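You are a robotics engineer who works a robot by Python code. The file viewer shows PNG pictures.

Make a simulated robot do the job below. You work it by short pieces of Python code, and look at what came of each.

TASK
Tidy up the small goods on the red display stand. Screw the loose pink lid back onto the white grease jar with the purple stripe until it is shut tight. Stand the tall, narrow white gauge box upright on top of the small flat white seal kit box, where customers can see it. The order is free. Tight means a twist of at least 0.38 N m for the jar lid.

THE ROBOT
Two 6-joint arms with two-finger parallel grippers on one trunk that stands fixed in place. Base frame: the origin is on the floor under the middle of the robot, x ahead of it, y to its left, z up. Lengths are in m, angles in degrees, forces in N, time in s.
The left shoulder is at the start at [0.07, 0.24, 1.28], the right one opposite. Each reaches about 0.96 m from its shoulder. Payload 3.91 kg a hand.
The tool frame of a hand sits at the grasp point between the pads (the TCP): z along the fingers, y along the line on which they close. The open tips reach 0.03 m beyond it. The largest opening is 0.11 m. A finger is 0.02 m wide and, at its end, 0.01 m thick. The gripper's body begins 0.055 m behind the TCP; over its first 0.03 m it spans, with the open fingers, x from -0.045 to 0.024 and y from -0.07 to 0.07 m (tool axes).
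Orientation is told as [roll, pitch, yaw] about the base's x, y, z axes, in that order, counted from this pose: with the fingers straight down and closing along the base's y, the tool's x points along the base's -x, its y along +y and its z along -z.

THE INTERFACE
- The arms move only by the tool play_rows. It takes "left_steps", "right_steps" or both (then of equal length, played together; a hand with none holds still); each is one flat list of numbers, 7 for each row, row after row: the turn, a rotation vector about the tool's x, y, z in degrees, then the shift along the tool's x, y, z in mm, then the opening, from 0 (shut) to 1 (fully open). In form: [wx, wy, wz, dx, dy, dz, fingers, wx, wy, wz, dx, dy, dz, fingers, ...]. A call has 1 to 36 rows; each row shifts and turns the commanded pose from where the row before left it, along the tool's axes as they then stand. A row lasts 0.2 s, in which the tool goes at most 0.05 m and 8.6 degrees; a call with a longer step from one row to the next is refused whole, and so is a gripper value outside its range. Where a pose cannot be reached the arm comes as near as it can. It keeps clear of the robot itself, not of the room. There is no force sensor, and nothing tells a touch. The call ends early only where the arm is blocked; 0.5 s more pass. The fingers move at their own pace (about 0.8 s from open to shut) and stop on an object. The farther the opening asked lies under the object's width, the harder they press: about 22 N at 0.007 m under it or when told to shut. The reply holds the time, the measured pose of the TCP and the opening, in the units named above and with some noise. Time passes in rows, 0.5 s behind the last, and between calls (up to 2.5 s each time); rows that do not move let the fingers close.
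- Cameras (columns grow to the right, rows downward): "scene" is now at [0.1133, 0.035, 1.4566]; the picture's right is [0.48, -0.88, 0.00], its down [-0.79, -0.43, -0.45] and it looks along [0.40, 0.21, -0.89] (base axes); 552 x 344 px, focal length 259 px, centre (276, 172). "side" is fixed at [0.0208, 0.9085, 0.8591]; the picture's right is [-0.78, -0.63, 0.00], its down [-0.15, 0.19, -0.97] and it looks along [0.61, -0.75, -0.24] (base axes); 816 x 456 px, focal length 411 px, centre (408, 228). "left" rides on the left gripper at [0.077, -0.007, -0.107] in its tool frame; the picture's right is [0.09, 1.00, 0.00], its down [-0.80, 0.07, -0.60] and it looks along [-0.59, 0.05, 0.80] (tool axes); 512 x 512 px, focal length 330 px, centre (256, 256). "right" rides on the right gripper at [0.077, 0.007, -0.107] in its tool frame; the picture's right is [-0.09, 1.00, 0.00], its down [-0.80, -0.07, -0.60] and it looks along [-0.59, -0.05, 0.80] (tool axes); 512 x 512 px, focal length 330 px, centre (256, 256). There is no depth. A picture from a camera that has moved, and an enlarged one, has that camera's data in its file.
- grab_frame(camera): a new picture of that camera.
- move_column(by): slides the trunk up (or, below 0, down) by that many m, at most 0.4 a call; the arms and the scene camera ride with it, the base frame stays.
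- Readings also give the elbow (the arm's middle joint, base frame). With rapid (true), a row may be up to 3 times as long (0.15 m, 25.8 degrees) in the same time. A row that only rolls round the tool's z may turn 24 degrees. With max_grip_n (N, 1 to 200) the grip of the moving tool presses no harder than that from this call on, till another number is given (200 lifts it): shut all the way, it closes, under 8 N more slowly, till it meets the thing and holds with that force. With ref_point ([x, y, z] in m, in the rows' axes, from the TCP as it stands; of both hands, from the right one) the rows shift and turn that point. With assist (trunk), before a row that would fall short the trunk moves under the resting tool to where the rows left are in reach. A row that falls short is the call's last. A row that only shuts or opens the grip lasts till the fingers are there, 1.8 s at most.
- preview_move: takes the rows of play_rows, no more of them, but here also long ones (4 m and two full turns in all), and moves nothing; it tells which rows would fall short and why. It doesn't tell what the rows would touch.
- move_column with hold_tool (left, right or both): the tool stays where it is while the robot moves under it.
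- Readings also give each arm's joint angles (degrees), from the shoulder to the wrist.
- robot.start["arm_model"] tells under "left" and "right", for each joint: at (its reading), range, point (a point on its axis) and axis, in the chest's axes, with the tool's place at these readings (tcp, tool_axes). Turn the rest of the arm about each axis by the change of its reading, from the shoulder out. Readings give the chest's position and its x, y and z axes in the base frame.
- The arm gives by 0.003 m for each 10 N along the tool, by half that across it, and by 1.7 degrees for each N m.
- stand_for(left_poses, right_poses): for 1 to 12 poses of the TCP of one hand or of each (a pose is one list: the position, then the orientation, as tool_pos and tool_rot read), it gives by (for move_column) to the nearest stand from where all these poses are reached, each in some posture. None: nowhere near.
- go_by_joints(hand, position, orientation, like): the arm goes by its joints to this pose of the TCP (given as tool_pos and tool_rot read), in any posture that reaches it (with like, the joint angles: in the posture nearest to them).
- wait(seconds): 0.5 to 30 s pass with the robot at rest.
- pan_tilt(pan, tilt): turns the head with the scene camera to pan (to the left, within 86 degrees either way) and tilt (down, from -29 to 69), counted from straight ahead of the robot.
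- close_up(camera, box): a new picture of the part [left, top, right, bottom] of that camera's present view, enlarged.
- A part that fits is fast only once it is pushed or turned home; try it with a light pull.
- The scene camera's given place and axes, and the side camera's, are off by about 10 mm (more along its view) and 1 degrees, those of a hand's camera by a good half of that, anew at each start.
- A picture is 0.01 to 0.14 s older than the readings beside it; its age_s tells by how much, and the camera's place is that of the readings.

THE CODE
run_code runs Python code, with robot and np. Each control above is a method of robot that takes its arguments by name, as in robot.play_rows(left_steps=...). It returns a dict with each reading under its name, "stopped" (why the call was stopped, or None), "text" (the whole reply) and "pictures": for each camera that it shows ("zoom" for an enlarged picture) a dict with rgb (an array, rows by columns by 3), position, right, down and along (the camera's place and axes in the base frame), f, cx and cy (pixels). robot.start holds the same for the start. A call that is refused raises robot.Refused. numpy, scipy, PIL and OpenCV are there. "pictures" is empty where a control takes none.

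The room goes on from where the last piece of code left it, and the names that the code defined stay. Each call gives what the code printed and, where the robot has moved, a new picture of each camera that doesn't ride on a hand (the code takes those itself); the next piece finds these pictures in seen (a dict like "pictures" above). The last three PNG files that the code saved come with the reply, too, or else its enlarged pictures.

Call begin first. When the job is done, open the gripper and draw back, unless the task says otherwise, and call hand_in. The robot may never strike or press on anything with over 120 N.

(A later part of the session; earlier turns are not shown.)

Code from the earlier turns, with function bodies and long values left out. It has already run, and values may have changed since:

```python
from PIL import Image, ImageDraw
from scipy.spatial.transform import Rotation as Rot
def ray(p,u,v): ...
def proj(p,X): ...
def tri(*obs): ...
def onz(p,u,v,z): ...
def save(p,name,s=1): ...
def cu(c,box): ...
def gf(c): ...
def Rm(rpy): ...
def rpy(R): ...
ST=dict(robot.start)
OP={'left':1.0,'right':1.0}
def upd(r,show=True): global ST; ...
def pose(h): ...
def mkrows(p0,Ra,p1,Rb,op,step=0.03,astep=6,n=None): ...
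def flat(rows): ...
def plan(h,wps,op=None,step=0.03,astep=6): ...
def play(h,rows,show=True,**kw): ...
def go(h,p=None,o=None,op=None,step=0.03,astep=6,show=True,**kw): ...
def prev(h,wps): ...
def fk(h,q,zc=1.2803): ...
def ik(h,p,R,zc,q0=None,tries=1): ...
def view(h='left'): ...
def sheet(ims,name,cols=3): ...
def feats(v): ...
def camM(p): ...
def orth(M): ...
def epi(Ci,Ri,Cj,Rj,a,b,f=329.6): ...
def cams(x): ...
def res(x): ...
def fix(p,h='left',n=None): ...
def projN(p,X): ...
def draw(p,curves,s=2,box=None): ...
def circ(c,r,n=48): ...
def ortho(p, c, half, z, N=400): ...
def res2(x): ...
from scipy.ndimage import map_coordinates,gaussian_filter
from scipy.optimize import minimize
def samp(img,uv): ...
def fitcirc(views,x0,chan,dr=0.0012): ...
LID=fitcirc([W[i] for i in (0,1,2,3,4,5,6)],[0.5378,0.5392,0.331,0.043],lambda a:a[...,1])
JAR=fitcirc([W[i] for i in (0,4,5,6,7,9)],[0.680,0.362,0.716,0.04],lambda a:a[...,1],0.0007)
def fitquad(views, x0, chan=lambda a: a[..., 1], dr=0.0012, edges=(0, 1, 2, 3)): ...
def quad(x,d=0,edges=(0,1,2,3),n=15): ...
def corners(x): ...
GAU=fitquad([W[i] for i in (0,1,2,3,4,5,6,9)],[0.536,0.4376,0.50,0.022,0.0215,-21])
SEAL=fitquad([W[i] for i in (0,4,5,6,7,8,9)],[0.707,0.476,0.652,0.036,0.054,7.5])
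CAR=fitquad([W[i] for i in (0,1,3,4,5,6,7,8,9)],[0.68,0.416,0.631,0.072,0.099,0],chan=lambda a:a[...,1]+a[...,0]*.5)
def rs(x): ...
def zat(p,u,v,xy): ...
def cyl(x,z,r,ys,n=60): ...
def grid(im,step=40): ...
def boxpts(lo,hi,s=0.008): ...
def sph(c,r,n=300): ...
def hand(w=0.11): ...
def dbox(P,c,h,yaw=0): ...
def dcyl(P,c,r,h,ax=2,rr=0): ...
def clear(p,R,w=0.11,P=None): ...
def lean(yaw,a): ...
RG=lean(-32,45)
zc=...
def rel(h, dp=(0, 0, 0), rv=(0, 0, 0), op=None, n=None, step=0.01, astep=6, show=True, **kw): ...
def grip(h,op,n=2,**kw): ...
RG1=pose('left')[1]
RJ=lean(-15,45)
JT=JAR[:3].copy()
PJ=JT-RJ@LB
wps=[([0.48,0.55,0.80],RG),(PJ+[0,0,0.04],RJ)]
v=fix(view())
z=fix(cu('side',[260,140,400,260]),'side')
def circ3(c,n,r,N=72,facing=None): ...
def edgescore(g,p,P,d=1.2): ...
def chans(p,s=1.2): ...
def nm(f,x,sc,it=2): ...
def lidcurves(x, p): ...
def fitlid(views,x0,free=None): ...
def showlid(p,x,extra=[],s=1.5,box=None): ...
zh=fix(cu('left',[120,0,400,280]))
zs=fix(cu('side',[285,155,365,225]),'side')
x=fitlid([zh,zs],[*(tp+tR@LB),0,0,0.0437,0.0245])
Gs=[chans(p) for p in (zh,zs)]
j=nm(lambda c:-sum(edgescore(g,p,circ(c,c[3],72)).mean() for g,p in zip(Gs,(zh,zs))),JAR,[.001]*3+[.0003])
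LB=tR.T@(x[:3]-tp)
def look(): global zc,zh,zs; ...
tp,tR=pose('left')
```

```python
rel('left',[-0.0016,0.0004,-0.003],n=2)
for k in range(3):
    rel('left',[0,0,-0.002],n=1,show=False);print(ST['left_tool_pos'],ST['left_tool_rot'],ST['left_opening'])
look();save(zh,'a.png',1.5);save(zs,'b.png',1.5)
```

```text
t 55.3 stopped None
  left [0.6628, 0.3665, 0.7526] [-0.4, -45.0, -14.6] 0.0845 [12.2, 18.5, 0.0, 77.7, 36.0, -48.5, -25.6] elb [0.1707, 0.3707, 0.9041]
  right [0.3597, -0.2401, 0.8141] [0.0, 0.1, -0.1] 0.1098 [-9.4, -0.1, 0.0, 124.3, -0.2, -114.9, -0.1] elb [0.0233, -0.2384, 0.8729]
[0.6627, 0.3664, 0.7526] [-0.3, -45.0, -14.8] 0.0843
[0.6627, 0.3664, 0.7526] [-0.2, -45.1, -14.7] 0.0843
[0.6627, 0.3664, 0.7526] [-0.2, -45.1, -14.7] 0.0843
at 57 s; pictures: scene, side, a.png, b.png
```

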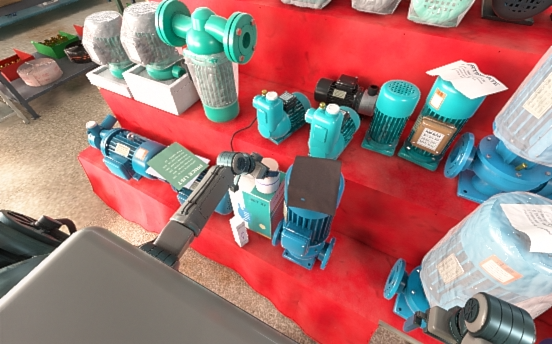

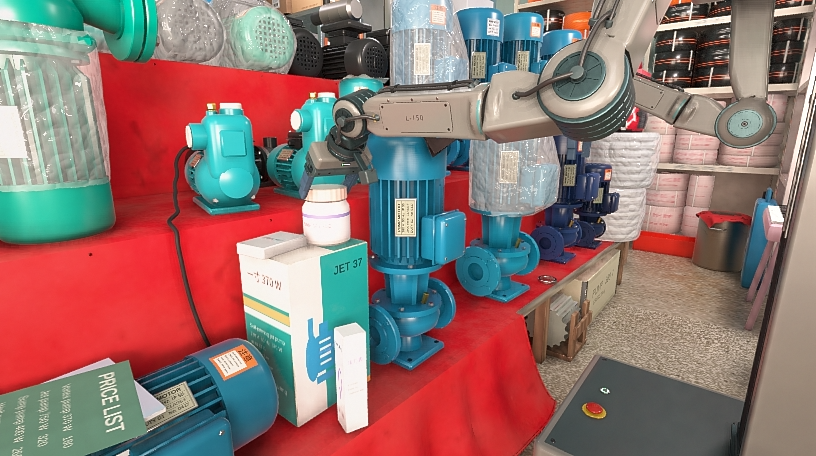

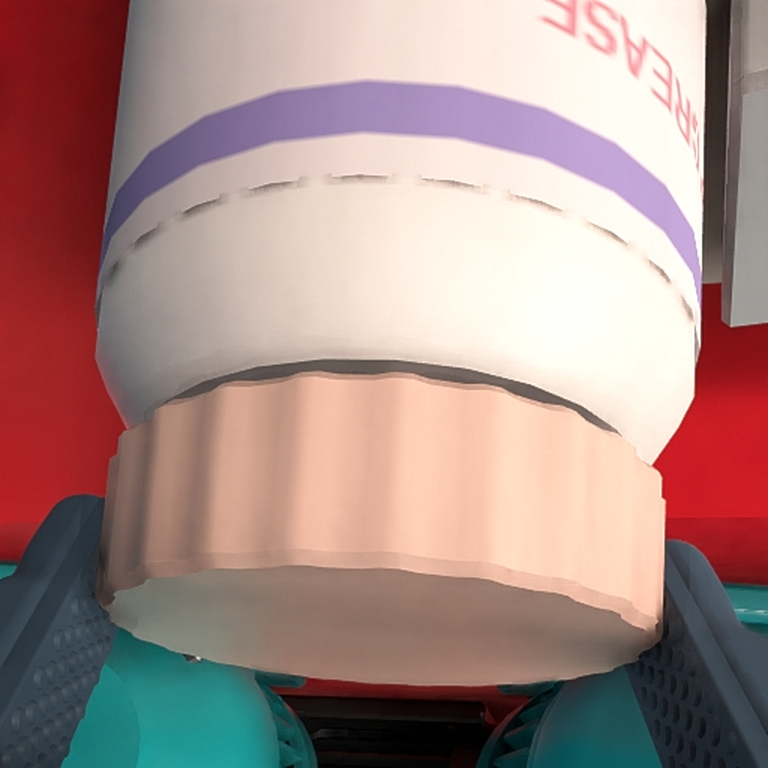

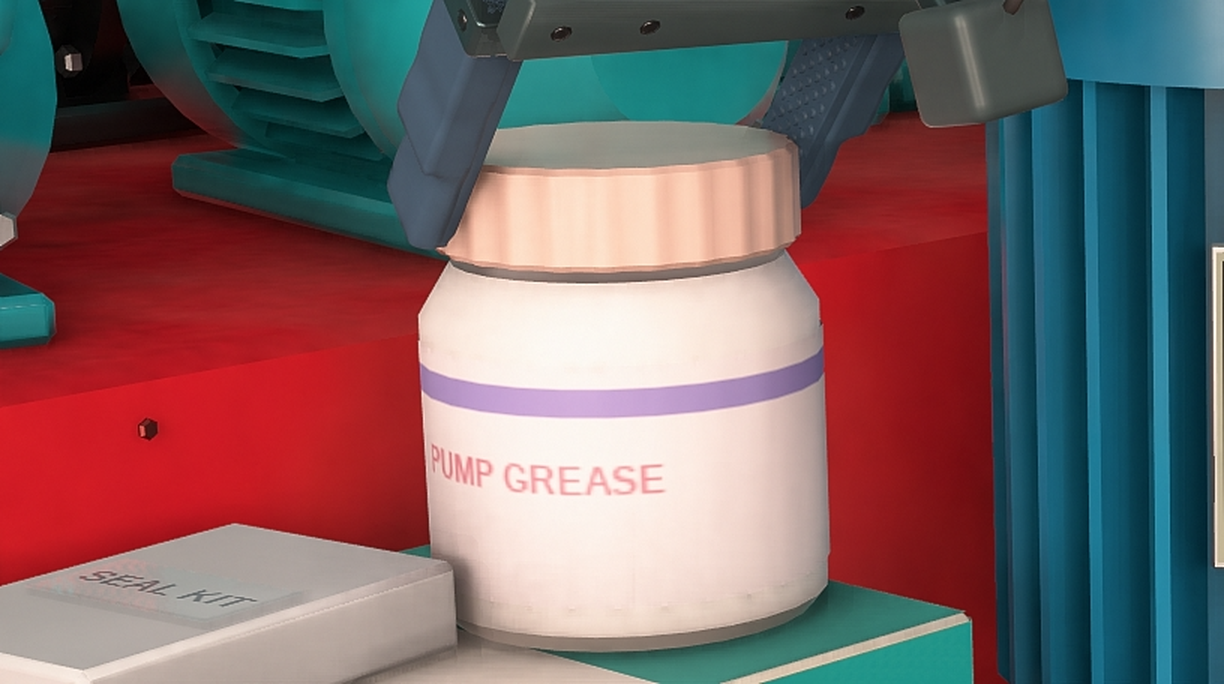

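```python
rel('left',[0,0,0.003],n=1)
def turnrows(h,c,ang,n,dz=0,op=None):
    p,R=pose(h);rows=[];c=np.array(c)
    for i in range(n):
        Q=Rot.from_euler('z',ang/n,degrees=True).as_matrix()
        p1=c+Q@(p-c)+[0,0,dz/n];R1=Q@R
        rows+=mkrows(p,R,p1,R1,OP[h] if op is None else op,n=1);p,R=p1,R1
    return rows
tp,tR=pose('left');C=tp+tR@LB+[0.0008,0,0];print(C)
rows=turnrows('left',C,-50,12)
print(robot.preview_move(left_steps=flat(rows))['text'])
play('left',rows)
look();save(zh,'a.png',1.5);save(zs,'b.png',1.5)
```

```text
t 57.2 stopped None
  left [0.6627, 0.3664, 0.7526] [-0.3, -45.1, -14.7] 0.0843 [12.3, 18.5, 0.0, 77.4, 36.2, -48.2, -25.7] elb [0.1732, 0.3695, 0.9044]
  right [0.3581, -0.2408, 0.8151] [0.0, 0.1, -0.1] 0.1098 [-9.4, -0.1, 0.0, 124.2, -0.2, -114.9, -0.1] elb [0.0233, -0.2384, 0.8729]
[0.6753 0.3641 0.7232]
every row is in reach
t 60.2 stopped None
  left [0.6696, 0.3742, 0.7517] [-0.2, -45.0, -64.4] 0.0843 [29.0, 22.8, 0.0, 50.1, 65.7, -76.5, -88.3] elb [0.2703, 0.3988, 0.9568]
  right [0.3581, -0.2408, 0.8153] [0.0, 0.1, -0.1] 0.1098 [-9.5, -0.1, 0.0, 124.4, -0.2, -114.9, -0.1] elb [0.0196, -0.2365, 0.8716]
at 60 s; pictures: scene, side, a.png, b.png
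```

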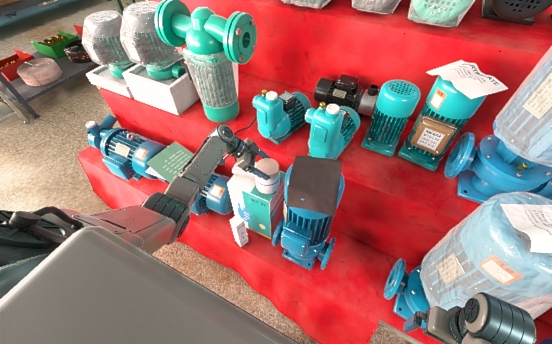

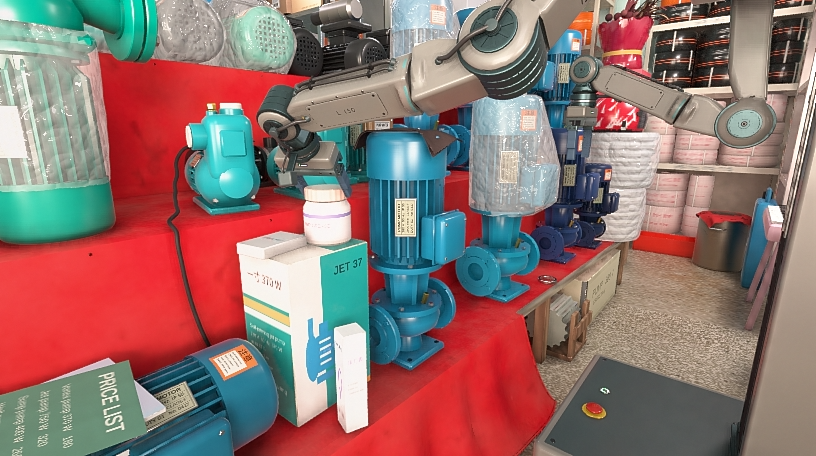

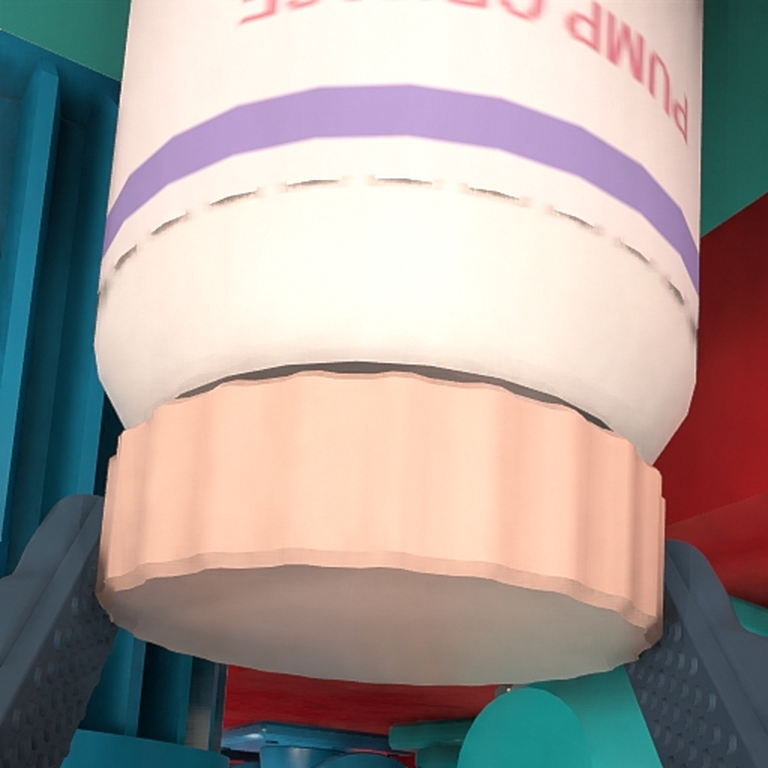

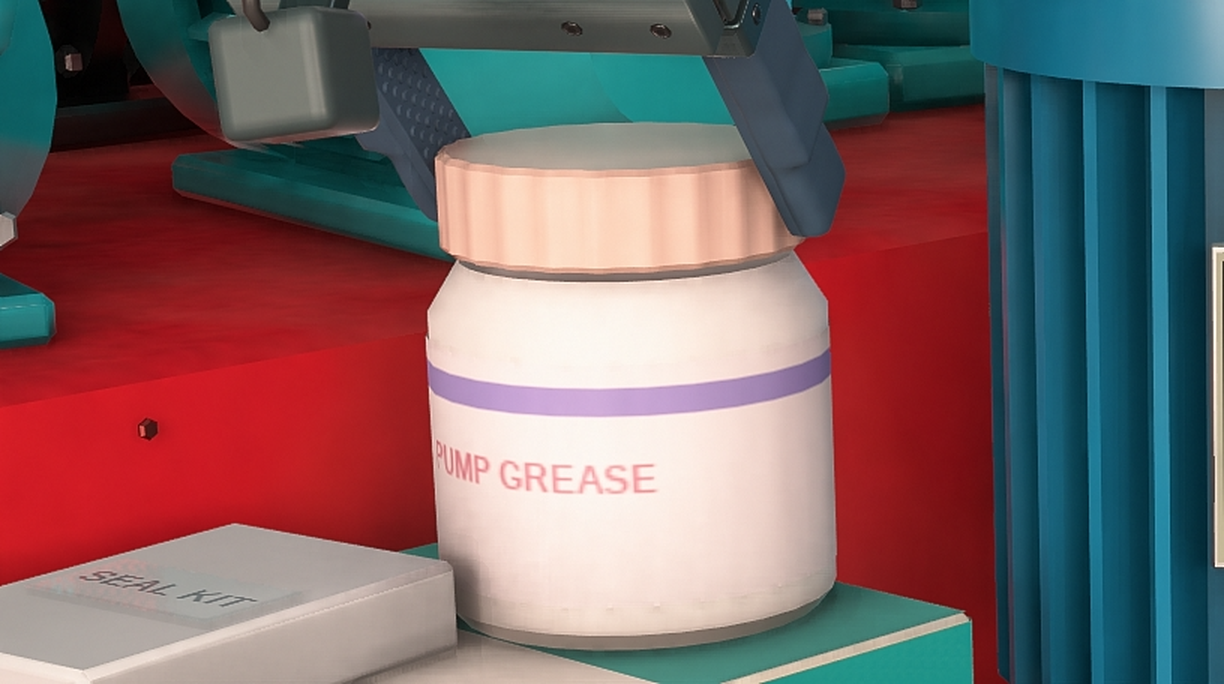

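```python
grip('left',1.0,2,show=False)
tp,tR=pose('left')
play('left',plan('left',[(tp+[0,0,0.05],None),([0.672,0.38,0.85],[0,0,-20])],step=0.02))
V3=[fix(view())]
go('left',[0.64,0.38,0.86],[0,0,60],show=False);V3.append(fix(view()))
go('left',[0.62,0.40,0.86],[0,0,-70],show=False);V3.append(fix(view()))
zs=fix(cu('side',[285,170,365,250]),'side')
x=fitlid(V3+[zs],[0.6745,0.362,0.7225,0,0,0.043,0.0235]);print(x)
sheet([showlid(p,x,[],1.2,[0,0,512,340]) for p in V3],'a.png',2);Image.fromarray(showlid(zs,x,[],1)).save('b.png')
```

```text
t 64.5 stopped None
  left [0.6704, 0.3796, 0.8518] [0.0, 0.2, -20.1] 0.1101 [35.8, 14.4, 0.0, 68.7, 12.0, -105.0, -25.5] elb [0.3186, 0.3401, 0.9711]
  right [0.3597, -0.2387, 0.815] [0.0, 0.1, -0.1] 0.1098 [-9.5, -0.1, 0.0, 124.4, -0.2, -114.9, -0.1] elb [0.0196, -0.2365, 0.8716]
[0.6779 0.3607 0.7221 0.0042 0.0038 0.0428 0.0241]
at 73 s; pictures: scene, side, a.png, b.png
```

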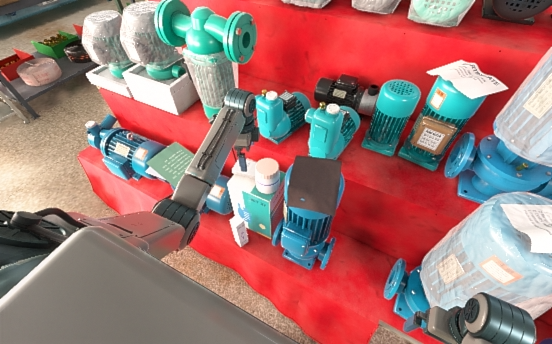

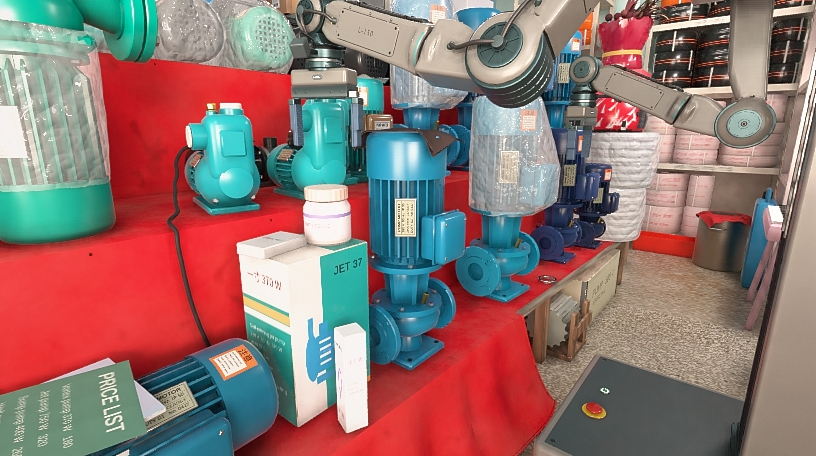

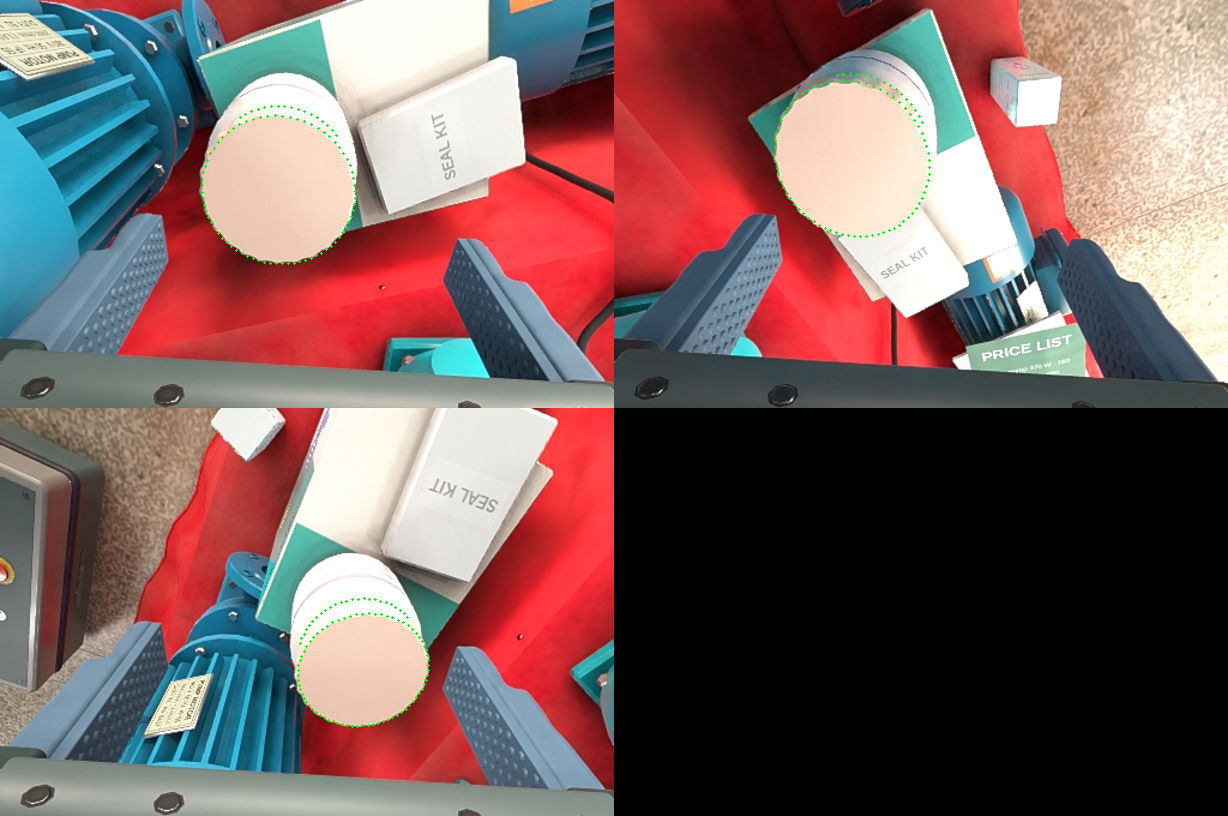

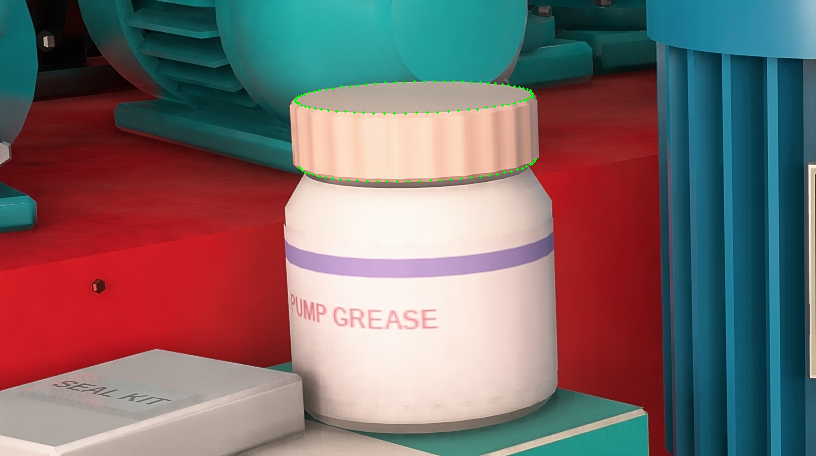

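```python
LC=np.array([0.677,0.361,0.7222])
zc=cu('scene',[215,135,365,235]);zp=fix(cu('side',[330,105,470,185]),'side')
Image.fromarray(draw(zc,[quad(CAR),quad(SEAL),quad(GAU),circ(LC+[0,0,.024],.043),circ([0.62,0.158,0.80],0.095),circ(LC+[0,0,.10],.085)],2)).save('a.png')
Image.fromarray(draw(zp,[circ([0.62,0.158,0.76],0.095),circ([0.62,0.158,0.83],0.095)],1.5)).save('b.png')
```

```text
at 73 s; pictures: a.png, b.png
```

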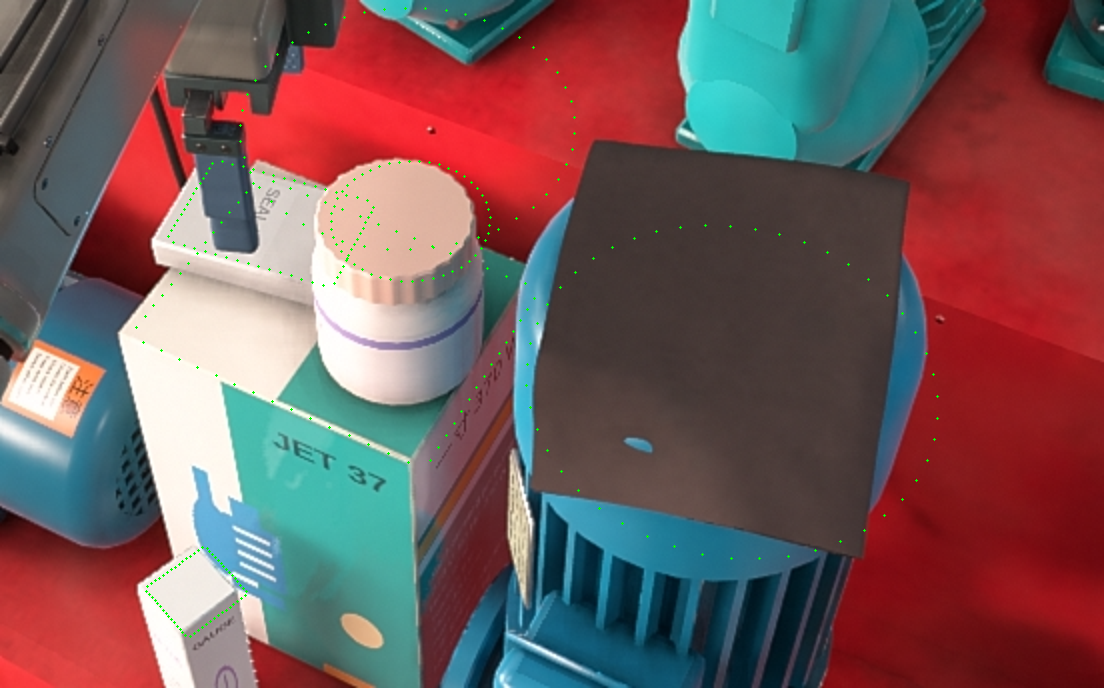

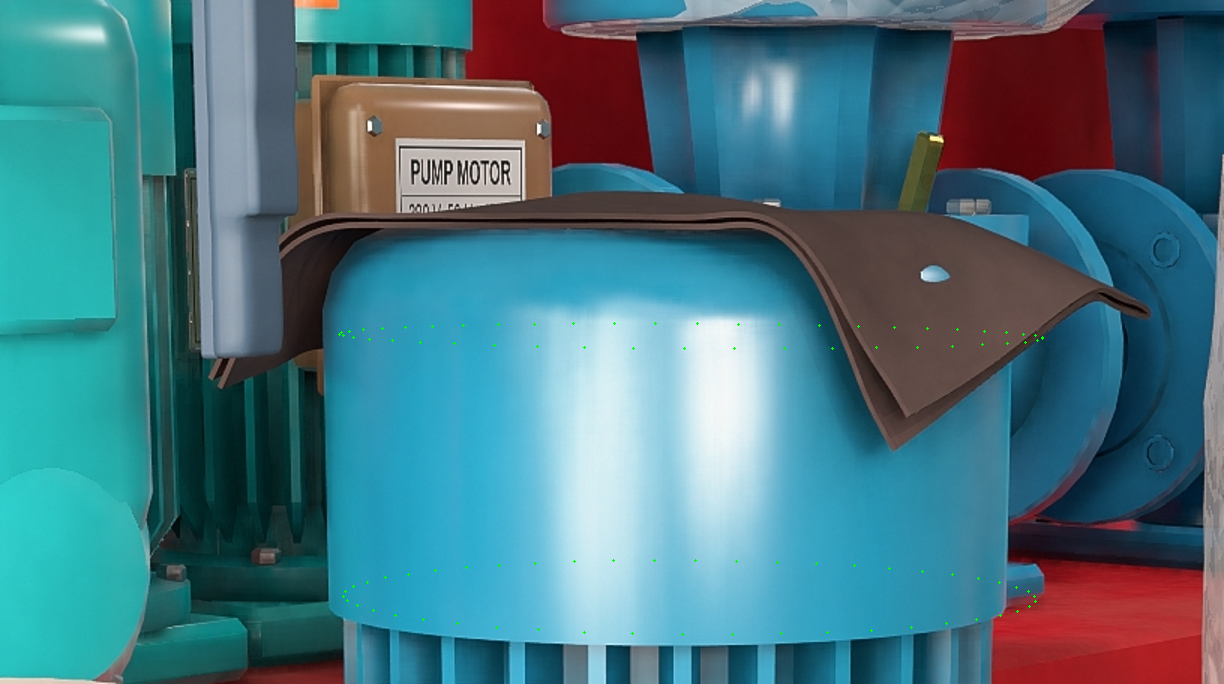

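```python
def goto(h,p,o,tol=0.0008,**kw):
    go(h,p,o,show=False,**kw)
    for k in range(2):
        if np.linalg.norm(pose(h)[0]-p)>tol*2: go(h,p,o,show=False)
    print(h,'at',ST[h+'_tool_pos'],ST[h+'_tool_rot'],ST[h+'_opening'],ST[h+'_joint angles'],ST['stopped'])
go('left',[LC[0],LC[1],0.82],[0,0,20],show=False)
goto('left',np.array([LC[0],LC[1],0.757]),[0,0,20],step=0.012)
def jarlook(): return fix(cu('side',[285,170,365,250]),'side')
v=fix(view());Image.fromarray(showlid(v,[*LC,0,0,0.0428,0.024],[],1.5,[0,0,512,340])).save('a.png')
grip('left',0.0,3)
ims=[jarlook()['rgb']]
def twist(h,ang,n,dz=0,**kw): return play(h,[[0,0,ang/n,0,0,dz/n,OP[h]]]*n,**kw)
twist('left',85,9,1.5);print(ST['text'])
ims.append(jarlook()['rgb']);sheet(ims,'b.png',2)
```

```text
left at [0.6771, 0.3617, 0.7579] [-0.1, 0.0, 20.1] 0.1101 [35.0, 11.2, 0.0, 55.8, 9.1, -91.2, 13.7] None
Traceback (most recent call last):
  File "code31", line 10, in <module>
    v=fix(view());Image.fromarray(showlid(v,[*LC,0,0,0.0428,0.024],[],1.5,[0,0,512,340])).save('a.png')
                                  ~~~~~~~^^^^^^^^^^^^^^^^^^^^^^^^^^^^^^^^^^^^^^^^^^^^^^^
  File "code25", line 28, in showlid
    T,B,k=lidcurves(x,p);return draw(p,[T,B[k]]+extra,s,box)
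          ~~~~~~~~~^^^^^
  File "code25", line 16, in lidcurves
    n=np.array([x[3],x[4],1]);n/=np.linalg.norm(n)
                              ^^^^^^^^^^^^^^^^^^^^
numpy._core._exceptions._UFuncOutputCastingError: Cannot cast ufunc 'divide' output from dtype('float64') to dtype('int64') with casting rule 'same_kind'
at 78 s; pictures: scene, side
```

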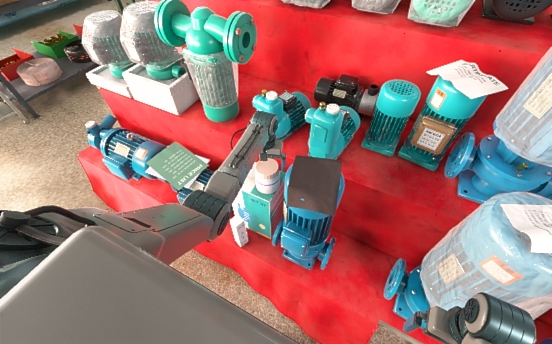

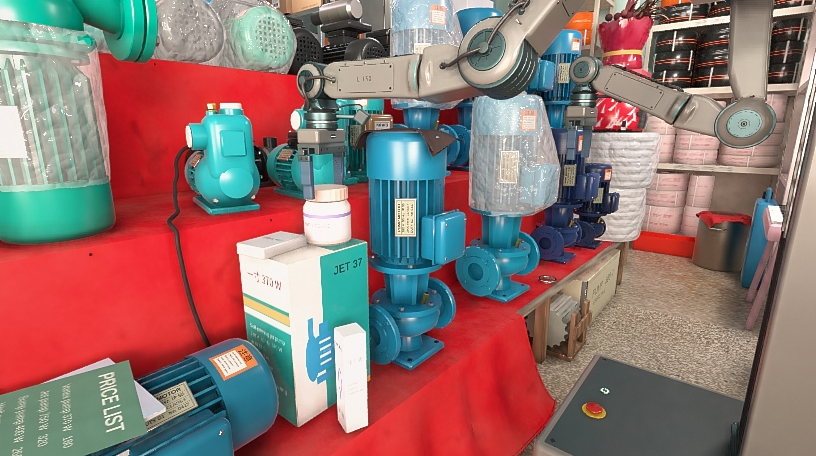

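```python
Image.fromarray(showlid(v,np.array([*LC,0,0,0.0428,0.024]),[],1.5,[0,0,512,340])).save('a.png')
grip('left',0.0,3)
ims=[jarlook()['rgb']]
def twist(h,ang,n,dz=0,**kw): return play(h,[[0,0,ang/n,0,0,dz/n,OP[h]]]*n,**kw)
twist('left',85,9,1.5);print(ST['text'])
ims.append(jarlook()['rgb']);sheet(ims,'b.png',2)
```

```text
t 79.8 stopped None
  left [0.6779, 0.363, 0.7584] [0.0, 0.1, 20.1] 0.0856 [35.1, 11.1, 0.0, 55.5, 8.9, -91.1, 13.7] elb [0.3193, 0.3195, 0.962]
  right [0.3594, -0.2389, 0.815] [0.0, 0.1, -0.1] 0.1098 [-9.5, -0.1, 0.0, 124.4, -0.2, -114.9, -0.1] elb [0.0196, -0.2365, 0.8716]
t 82.2 stopped None
  left [0.6773, 0.3627, 0.7583] [0.2, 0.1, -64.9] 0.0856 [35.0, 11.1, 0.0, 55.6, 9.0, -90.9, -71.1] elb [0.3179, 0.3203, 0.9632]
  right [0.3595, -0.2388, 0.815] [0.0, 0.1, -0.1] 0.1098 [-9.5, -0.1, 0.0, 124.4, -0.2, -114.9, -0.1] elb [0.0196, -0.2365, 0.8716]
time_s: 82.2
left_tool_pos: [0.6773, 0.3627, 0.7583]
left_tool_rot: [0.2, 0.1, -64.9]
left_opening: 0.0856
left_joint angles: [35.0, 11.1, 0.0, 55.6, 9.0, -90.9, -71.1]
left_elbow: [0.3179, 0.3203, 0.9632]
right_tool_pos: [0.3595, -0.2388, 0.815]
right_tool_rot: [0.0, 0.1, -0.1]
right_opening: 0.1098
right_joint angles: [-9.5, -0.1, 0.0, 124.4, -0.2, -114.9, -0.1]
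right_elbow: [0.0196, -0.2365, 0.8716]
left joints allow a turn about the tool's z of: [100.0, -240.0]
trunk travel left (down, up): [-0.775, 0.165]
chest position: [0.0028, 0.0009, 1.28]
chest axes: [[1.0, 0.0, -0.0023], [0.0, 1.0, -0.0004], [0.0023, 0.0004, 1.0]]
head pan, tilt: [28.0, 50.0]
at 82 s; pictures: scene, side, a.png, b.png
```

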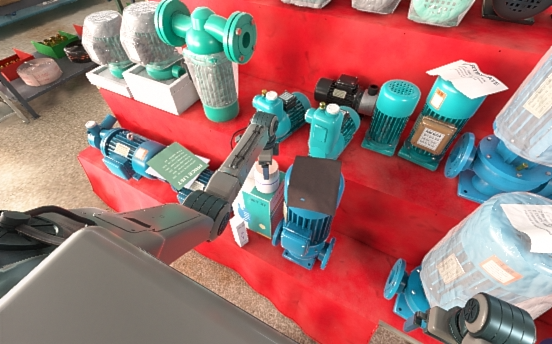

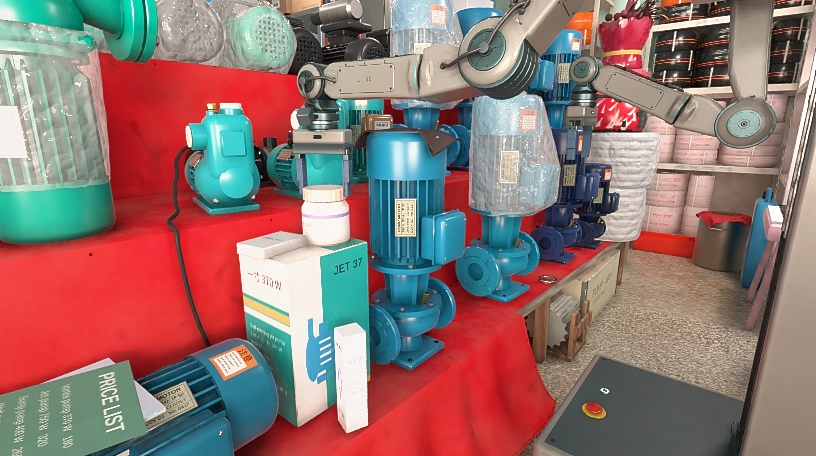

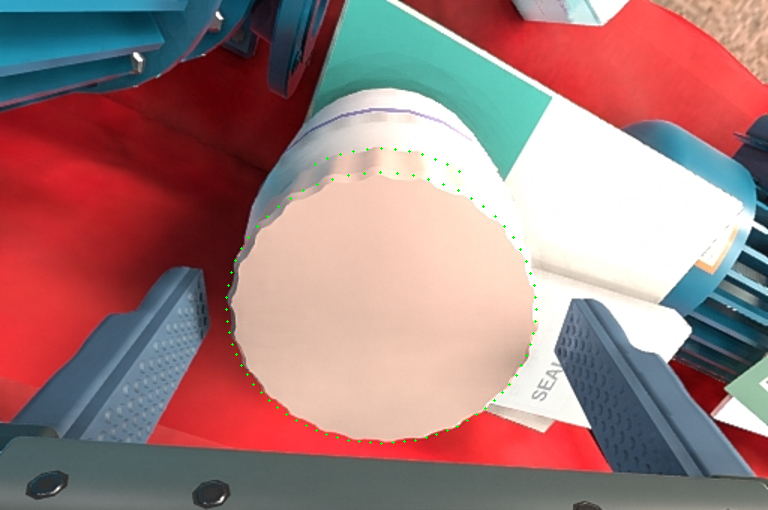

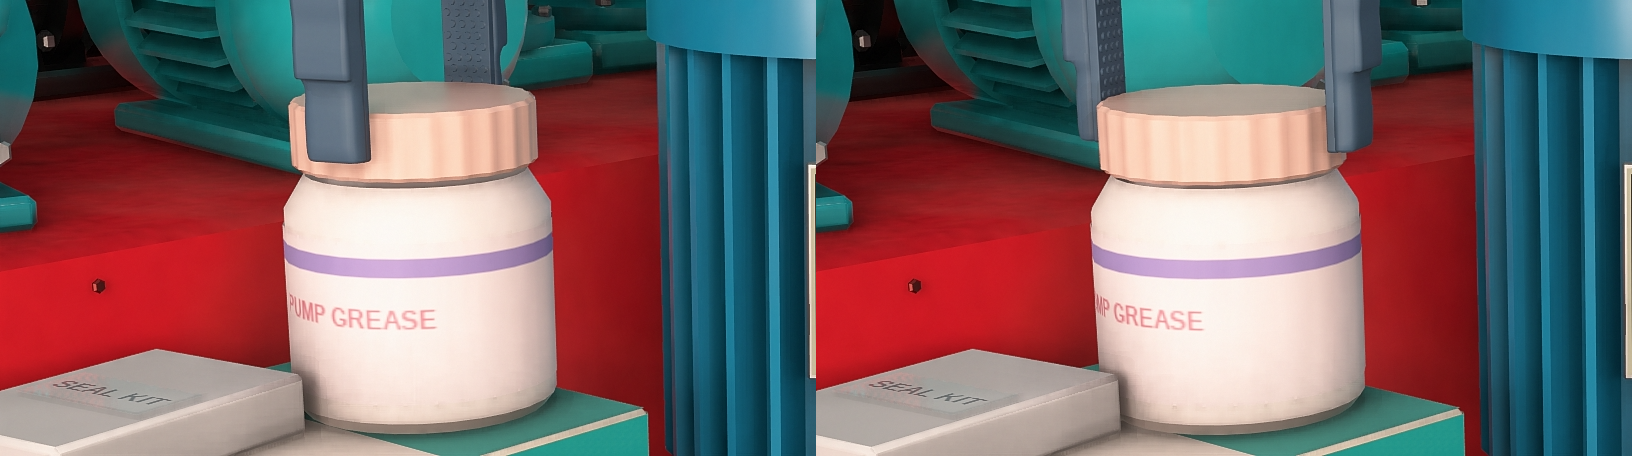

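```python
grip('left',0.95,1,show=False)
goto('left',np.array([0.677,0.3615,0.756]),[0,0,-65])
grip('left',0.0,3,show=False)
ims=[jarlook()['rgb']]
twist('left',0,1,3,show=False)
twist('left',42,6,0.5);ims.append(jarlook()['rgb'])
twist('left',43,6,0.5);ims.append(jarlook()['rgb']);sheet([m[:,200:650] for m in ims],'b.png',3)
v=fix(view());save(v,'a.png')
```

```text
left at [0.6768, 0.3627, 0.7565] [0.1, 0.1, -64.9] 0.1048 [34.8, 11.1, 0.0, 55.9, 9.0, -90.9, -71.1] None
t 87.2 stopped None
  left [0.6771, 0.3623, 0.7553] [-0.1, 0.0, -106.8] 0.0856 [35.0, 11.1, 0.0, 55.4, 8.9, -90.8, -113.1] elb [0.3173, 0.3168, 0.9601]
  right [0.3585, -0.2401, 0.8141] [0.0, 0.1, -0.1] 0.1098 [-9.4, -0.1, 0.0, 124.3, -0.2, -114.9, -0.1] elb [0.0196, -0.2365, 0.8716]
t 89.0 stopped None
  left [0.6766, 0.3627, 0.7562] [-0.2, 0.1, -149.8] 0.0856 [35.0, 11.1, 0.0, 55.2, 8.9, -90.6, -156.1] elb [0.3173, 0.3168, 0.9601]
  right [0.3585, -0.2401, 0.8141] [0.0, 0.1, -0.1] 0.1098 [-9.5, -0.1, 0.0, 124.4, -0.2, -114.9, -0.1] elb [0.0196, -0.2365, 0.8716]
at 89 s; pictures: scene, side, b.png, a.png
```

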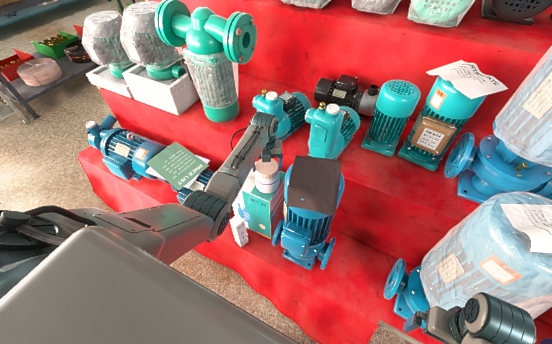

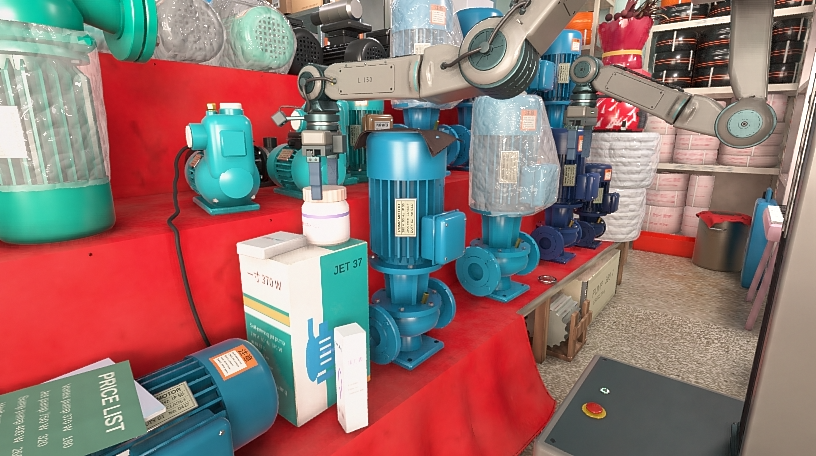

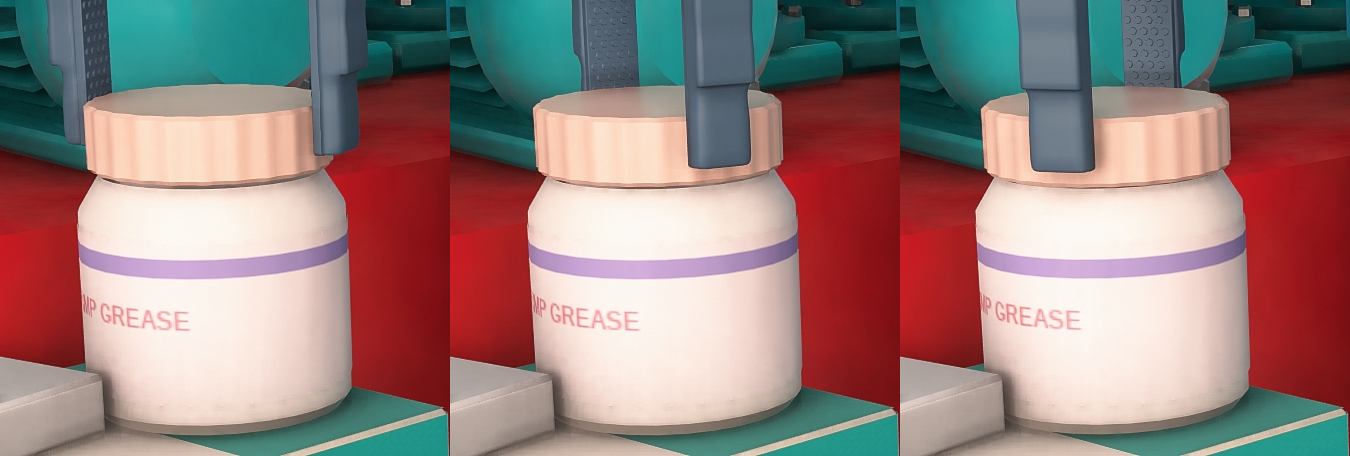

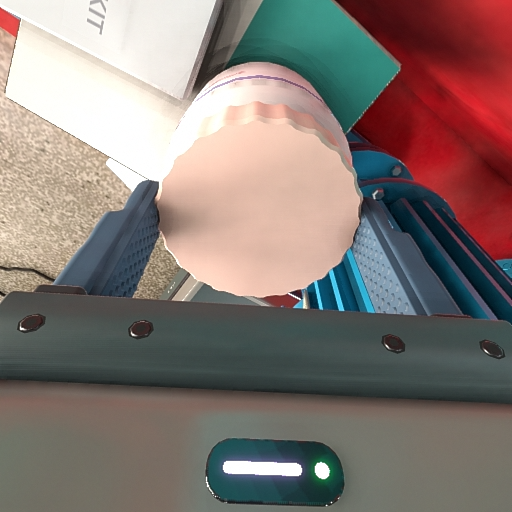

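```python
twist('left',0,1,-3,show=False)
grip('left',1.0,1,show=False)
twist('left',-170,9,0,show=False)
goto('left',np.array([0.677,0.3615,0.7555]),[0,0,20])
grip('left',0.0,3,show=False)
ims=[jarlook()['rgb']]
twist('left',0,1,3,show=False)
for k in range(3):
    twist('left',30,5,0.3,show=False);print(ST['left_tool_pos'],ST['left_tool_rot'],ST['left_opening']);ims.append(jarlook()['rgb'])
sheet([m[:,200:650] for m in ims],'b.png',4)
```

```text
left at [0.6769, 0.3609, 0.7551] [-0.4, -0.2, 19.7] 0.1097 [34.7, 11.1, 0.0, 55.7, 9.3, -90.5, 13.5] None
[0.6768, 0.3615, 0.755] [-0.3, -0.3, -9.9] 0.0866
[0.6772, 0.3595, 0.7544] [-0.3, -0.3, -39.8] 0.0866
[0.6752, 0.36, 0.7532] [-0.1, -0.4, -69.9] 0.0866
at 100 s; pictures: scene, side, b.png
```

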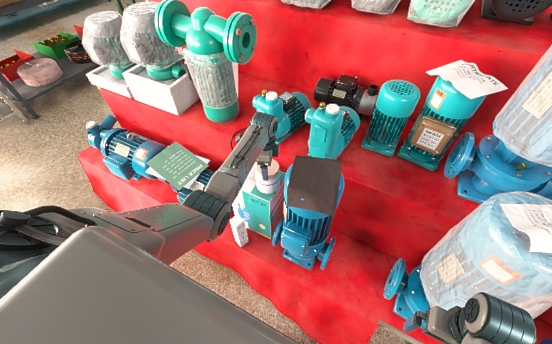

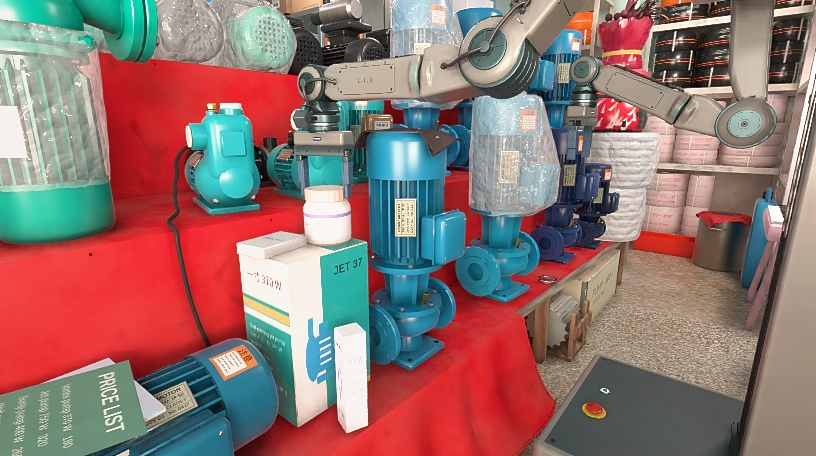

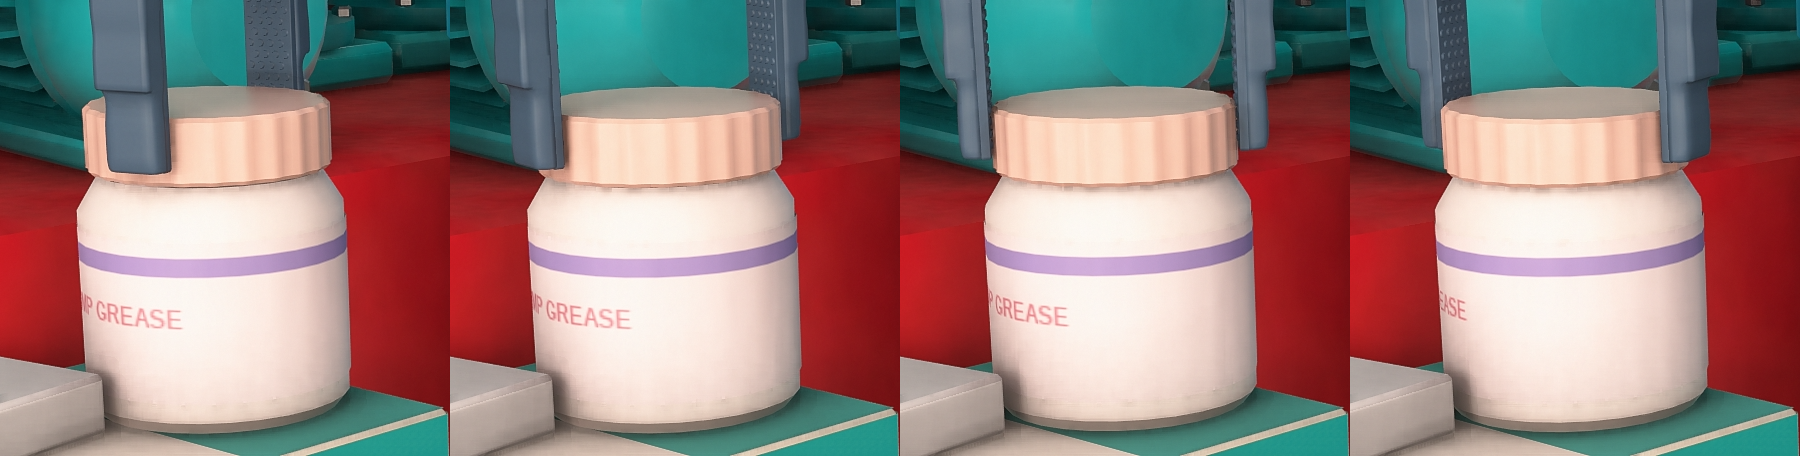

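```python
ims=[jarlook()['rgb']]
twist('left',0,4,-10)
upd(robot.wait(seconds=1.5),False)
ims.append(jarlook()['rgb']);sheet([m[:,100:750] for m in ims],'b.png',2)
for zc in (1.28,):
  for X in ([0.36,0.16,0.78],[0.36,0.12,0.78],[0.36,0.10,0.72],[0.33,0.12,0.75],[0.38,0.08,0.76]):
    X=np.array(X);e,q=ik('left',X,[0,0,0],zc,q0=[0,-10,0,90,0,-90,0]);print(X,'L',round(e,1),q.round(0))
    for az in (50,70,90):
        R=Rm([0,-90,az]);p=X+[0,0,-0.082]-R[:,2]*0.008
        print('   az',az,[q.round(0).tolist() for q in ik('right',p,R,zc,tries=8)])
```

```text
t 101.6 stopped None
  left [0.6772, 0.3617, 0.7571] [0.3, -0.4, -70.3] 0.0866 [34.5, 11.2, 0.0, 56.7, 9.4, -91.1, -76.4] elb [0.3147, 0.3222, 0.9586]
  right [0.3591, -0.239, 0.8139] [0.0, 0.1, -0.1] 0.1098 [-9.5, -0.1, 0.0, 124.5, -0.2, -114.9, -0.1] elb [0.0196, -0.2365, 0.8716]
[0.36 0.16 0.78] L 0.0 [ -12.  -18.    0.  118.  -18. -105.   -9.]
   az 50 []
   az 70 [[-13.0, -22.0, 0.0, 69.0, 81.0, -65.0, -126.0], [-13.0, -22.0, 0.0, 69.0, -99.0, 65.0, 54.0]]
   az 90 [[-4.0, -20.0, 0.0, 62.0, 72.0, -81.0, -120.0], [-4.0, -20.0, 0.0, 62.0, -108.0, 81.0, 60.0]]
[0.36 0.12 0.78] L 10.8 [ -12.  -23.    0.  116.  -21. -104.  -10.]
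   az 50 [[-21.0, -23.0, 0.0, 74.0, 96.0, -53.0, -137.0], [-21.0, -23.0, 0.0, 74.0, -84.0, 53.0, 43.0]]
   az 70 [[-14.0, -19.0, 0.0, 72.0, 83.0, -67.0, -124.0], [-14.0, -19.0, 0.0, 72.0, -97.0, 67.0, 56.0]]
   az 90 [[-5.0, -16.0, 0.0, 65.0, 75.0, -83.0, -119.0], [-5.0, -16.0, 0.0, 65.0, -105.0, 83.0, 61.0]]
[0.36 0.1  0.72] L 9.8 [-13. -23.   0. 107. -20. -94.  -6.]
   az 50 [[-15.0, -18.0, 0.0, 59.0, 108.0, -55.0, -147.0]]
   az 70 [[-8.0, -14.0, 0.0, 57.0, 92.0, -67.0, -134.0], [-8.0, -14.0, 0.0, 57.0, -88.0, 67.0, 46.0]]
   az 90 [[1.0, -12.0, 0.0, 48.0, 81.0, -82.0, -130.0], [1.0, -12.0, 0.0, 48.0, -99.0, 82.0, 50.0]]
[0.33 0.12 0.75] L 9.9 [-17. -23.   0. 116. -20. -98.  -9.]
   az 50 [[-21.0, -22.0, 0.0, 68.0, 101.0, -54.0, -144.0], [-21.0, -22.0, 0.0, 68.0, -79.0, 54.0, 36.0]]
   az 70 [[-15.0, -18.0, 0.0, 67.0, 86.0, -67.0, -130.0], [-15.0, -18.0, 0.0, 67.0, -94.0, 67.0, 50.0]]
   az 90 [[-6.0, -16.0, 0.0, 61.0, 76.0, -82.0, -124.0], [-6.0, -16.0, 0.0, 61.0, -104.0, 82.0, 56.0]]
[0.38 0.08 0.76] L 27.2 [  -8.  -23.    0.  109.  -17. -102.   -6.]
   az 50 [[-17.0, -18.0, 0.0, 71.0, 101.0, -53.0, -136.0], [-17.0, -18.0, 0.0, 71.0, -79.0, 53.0, 44.0]]
   az 70 [[-10.0, -14.0, 0.0, 67.0, 89.0, -68.0, -125.0], [-10.0, -14.0, 0.0, 67.0, -91.0, 68.0, 55.0]]
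   az 90 [[-1.0, -11.0, 0.0, 60.0, 80.0, -84.0, -121.0], [-1.0, -11.0, 0.0, 60.0, -100.0, 84.0, 59.0]]
at 103 s; pictures: scene, side, b.png
```

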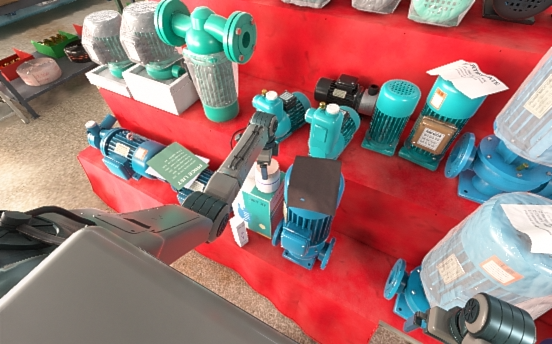

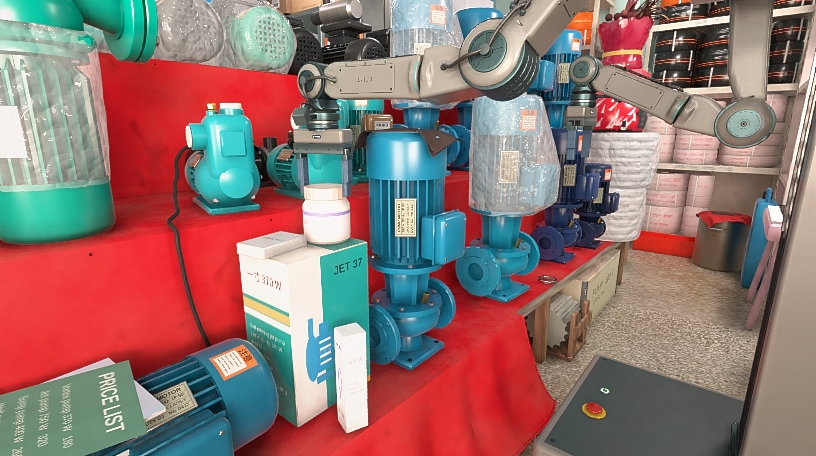

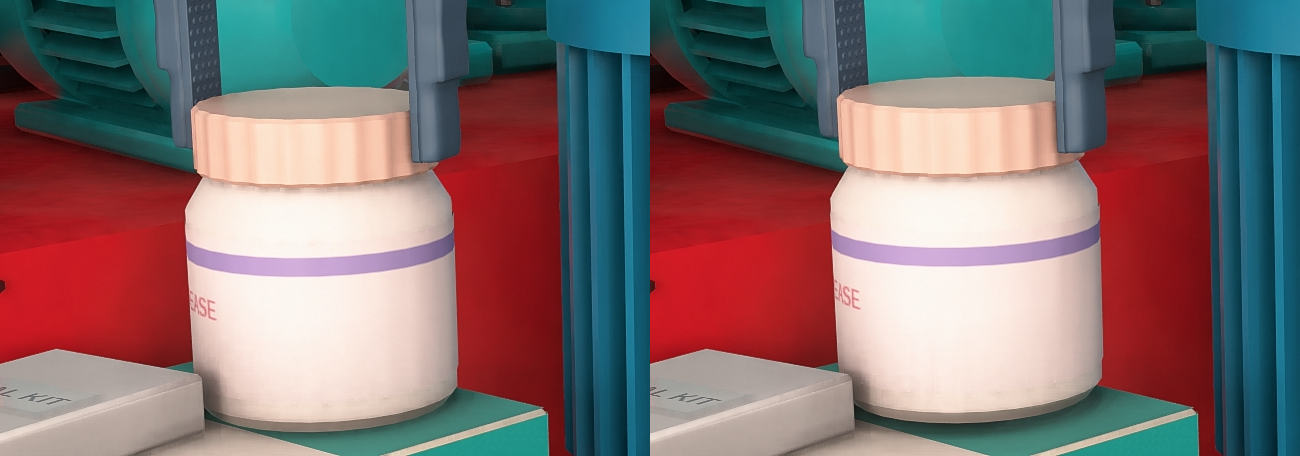

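```python
twist('left',0,2,4,show=False)
X=np.array([0.345,0.15,0.77]);RR=Rm([0,-90,85])
PR=X+[0,0,-0.083]-RR[:,2]*0.008
def trace(h,wps,zc=1.28,every=3):
    p,R=pose(h);q=ST[h+'_joint angles'];k=0
    for row in plan(h,wps):
        p=p+R@np.array(row[3:6])/1000;R=R@Rot.from_rotvec(np.radians(row[:3])).as_matrix()
        e,q=ik(h,p,R,zc,q0=q);k+=1
        if k%every==0 or e>1:print(p.round(3),round(e,1),q.round(0),'elb',fk(h,q,zc)[2][3].round(2),'clr',min(clear(p,R).values()))
wps=[([0.34,-0.20,0.72],[0,0,0]),([0.33,-0.12,0.68],[0,0,85]),(PR-RR[:,2]*0.13,RR)]
trace('right',wps)
prev('right',wps)
```

```text
[ 0.345 -0.21   0.743] 0.0 [ -14.   -6.    0.  116.   -6. -102.   -3.] elb [-0.01 -0.19  0.88] clr 0.2384
[ 0.339 -0.189  0.715] 0.0 [-16. -10.   0. 112. -10. -96. -15.] elb [-0.02 -0.17  0.89] clr 0.2341
[ 0.337 -0.173  0.707] 0.0 [-16. -13.   0. 111. -12. -94. -33.] elb [-0.02 -0.15  0.89] clr 0.238
[ 0.335 -0.157  0.699] 0.0 [-17. -15.   0. 109. -15. -92. -50.] elb [-0.02 -0.13  0.9 ] clr 0.2275
[ 0.333 -0.141  0.691] 0.0 [-17. -18.   0. 108. -17. -90. -68.] elb [-0.03 -0.11  0.9 ] clr 0.2175
[ 0.331 -0.125  0.683] 0.0 [-18. -20.   0. 106. -19. -87. -85.] elb [-0.03 -0.1   0.91] clr 0.1932
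[ 0.33  -0.102  0.681] 0.0 [-18. -17.   0. 106.  -4. -87. -90.] elb [-0.03 -0.12  0.9 ] clr 0.1906
[ 0.331 -0.076  0.682] 0.0 [-18. -12.   0. 104.  19. -85. -90.] elb [-0.03 -0.16  0.89] clr 0.1776
[ 0.332 -0.049  0.684] 0.0 [-17.  -8.   0.  98.  41. -81. -94.] elb [-0.03 -0.19  0.89] clr 0.149
[ 0.332 -0.023  0.685] 0.0 [ -16.   -6.    0.   90.   62.  -79. -103.] elb [-0.02 -0.2   0.88] clr 0.1245
[0.333 0.004 0.687] 0.0 [ -13.   -6.    0.   77.   81.  -82. -115.] elb [-0.   -0.2   0.88] clr 0.1054
right hand would fall short: row 3, 4, 5, 6 (row 3: the arm would meet the robot's body; short by 0.031 m and 29.0 degrees; another posture of the arm reaches the last pose; with assist the robot looks for a place from which the rows are in reach)
at 104 s; pictures: scene, side
```

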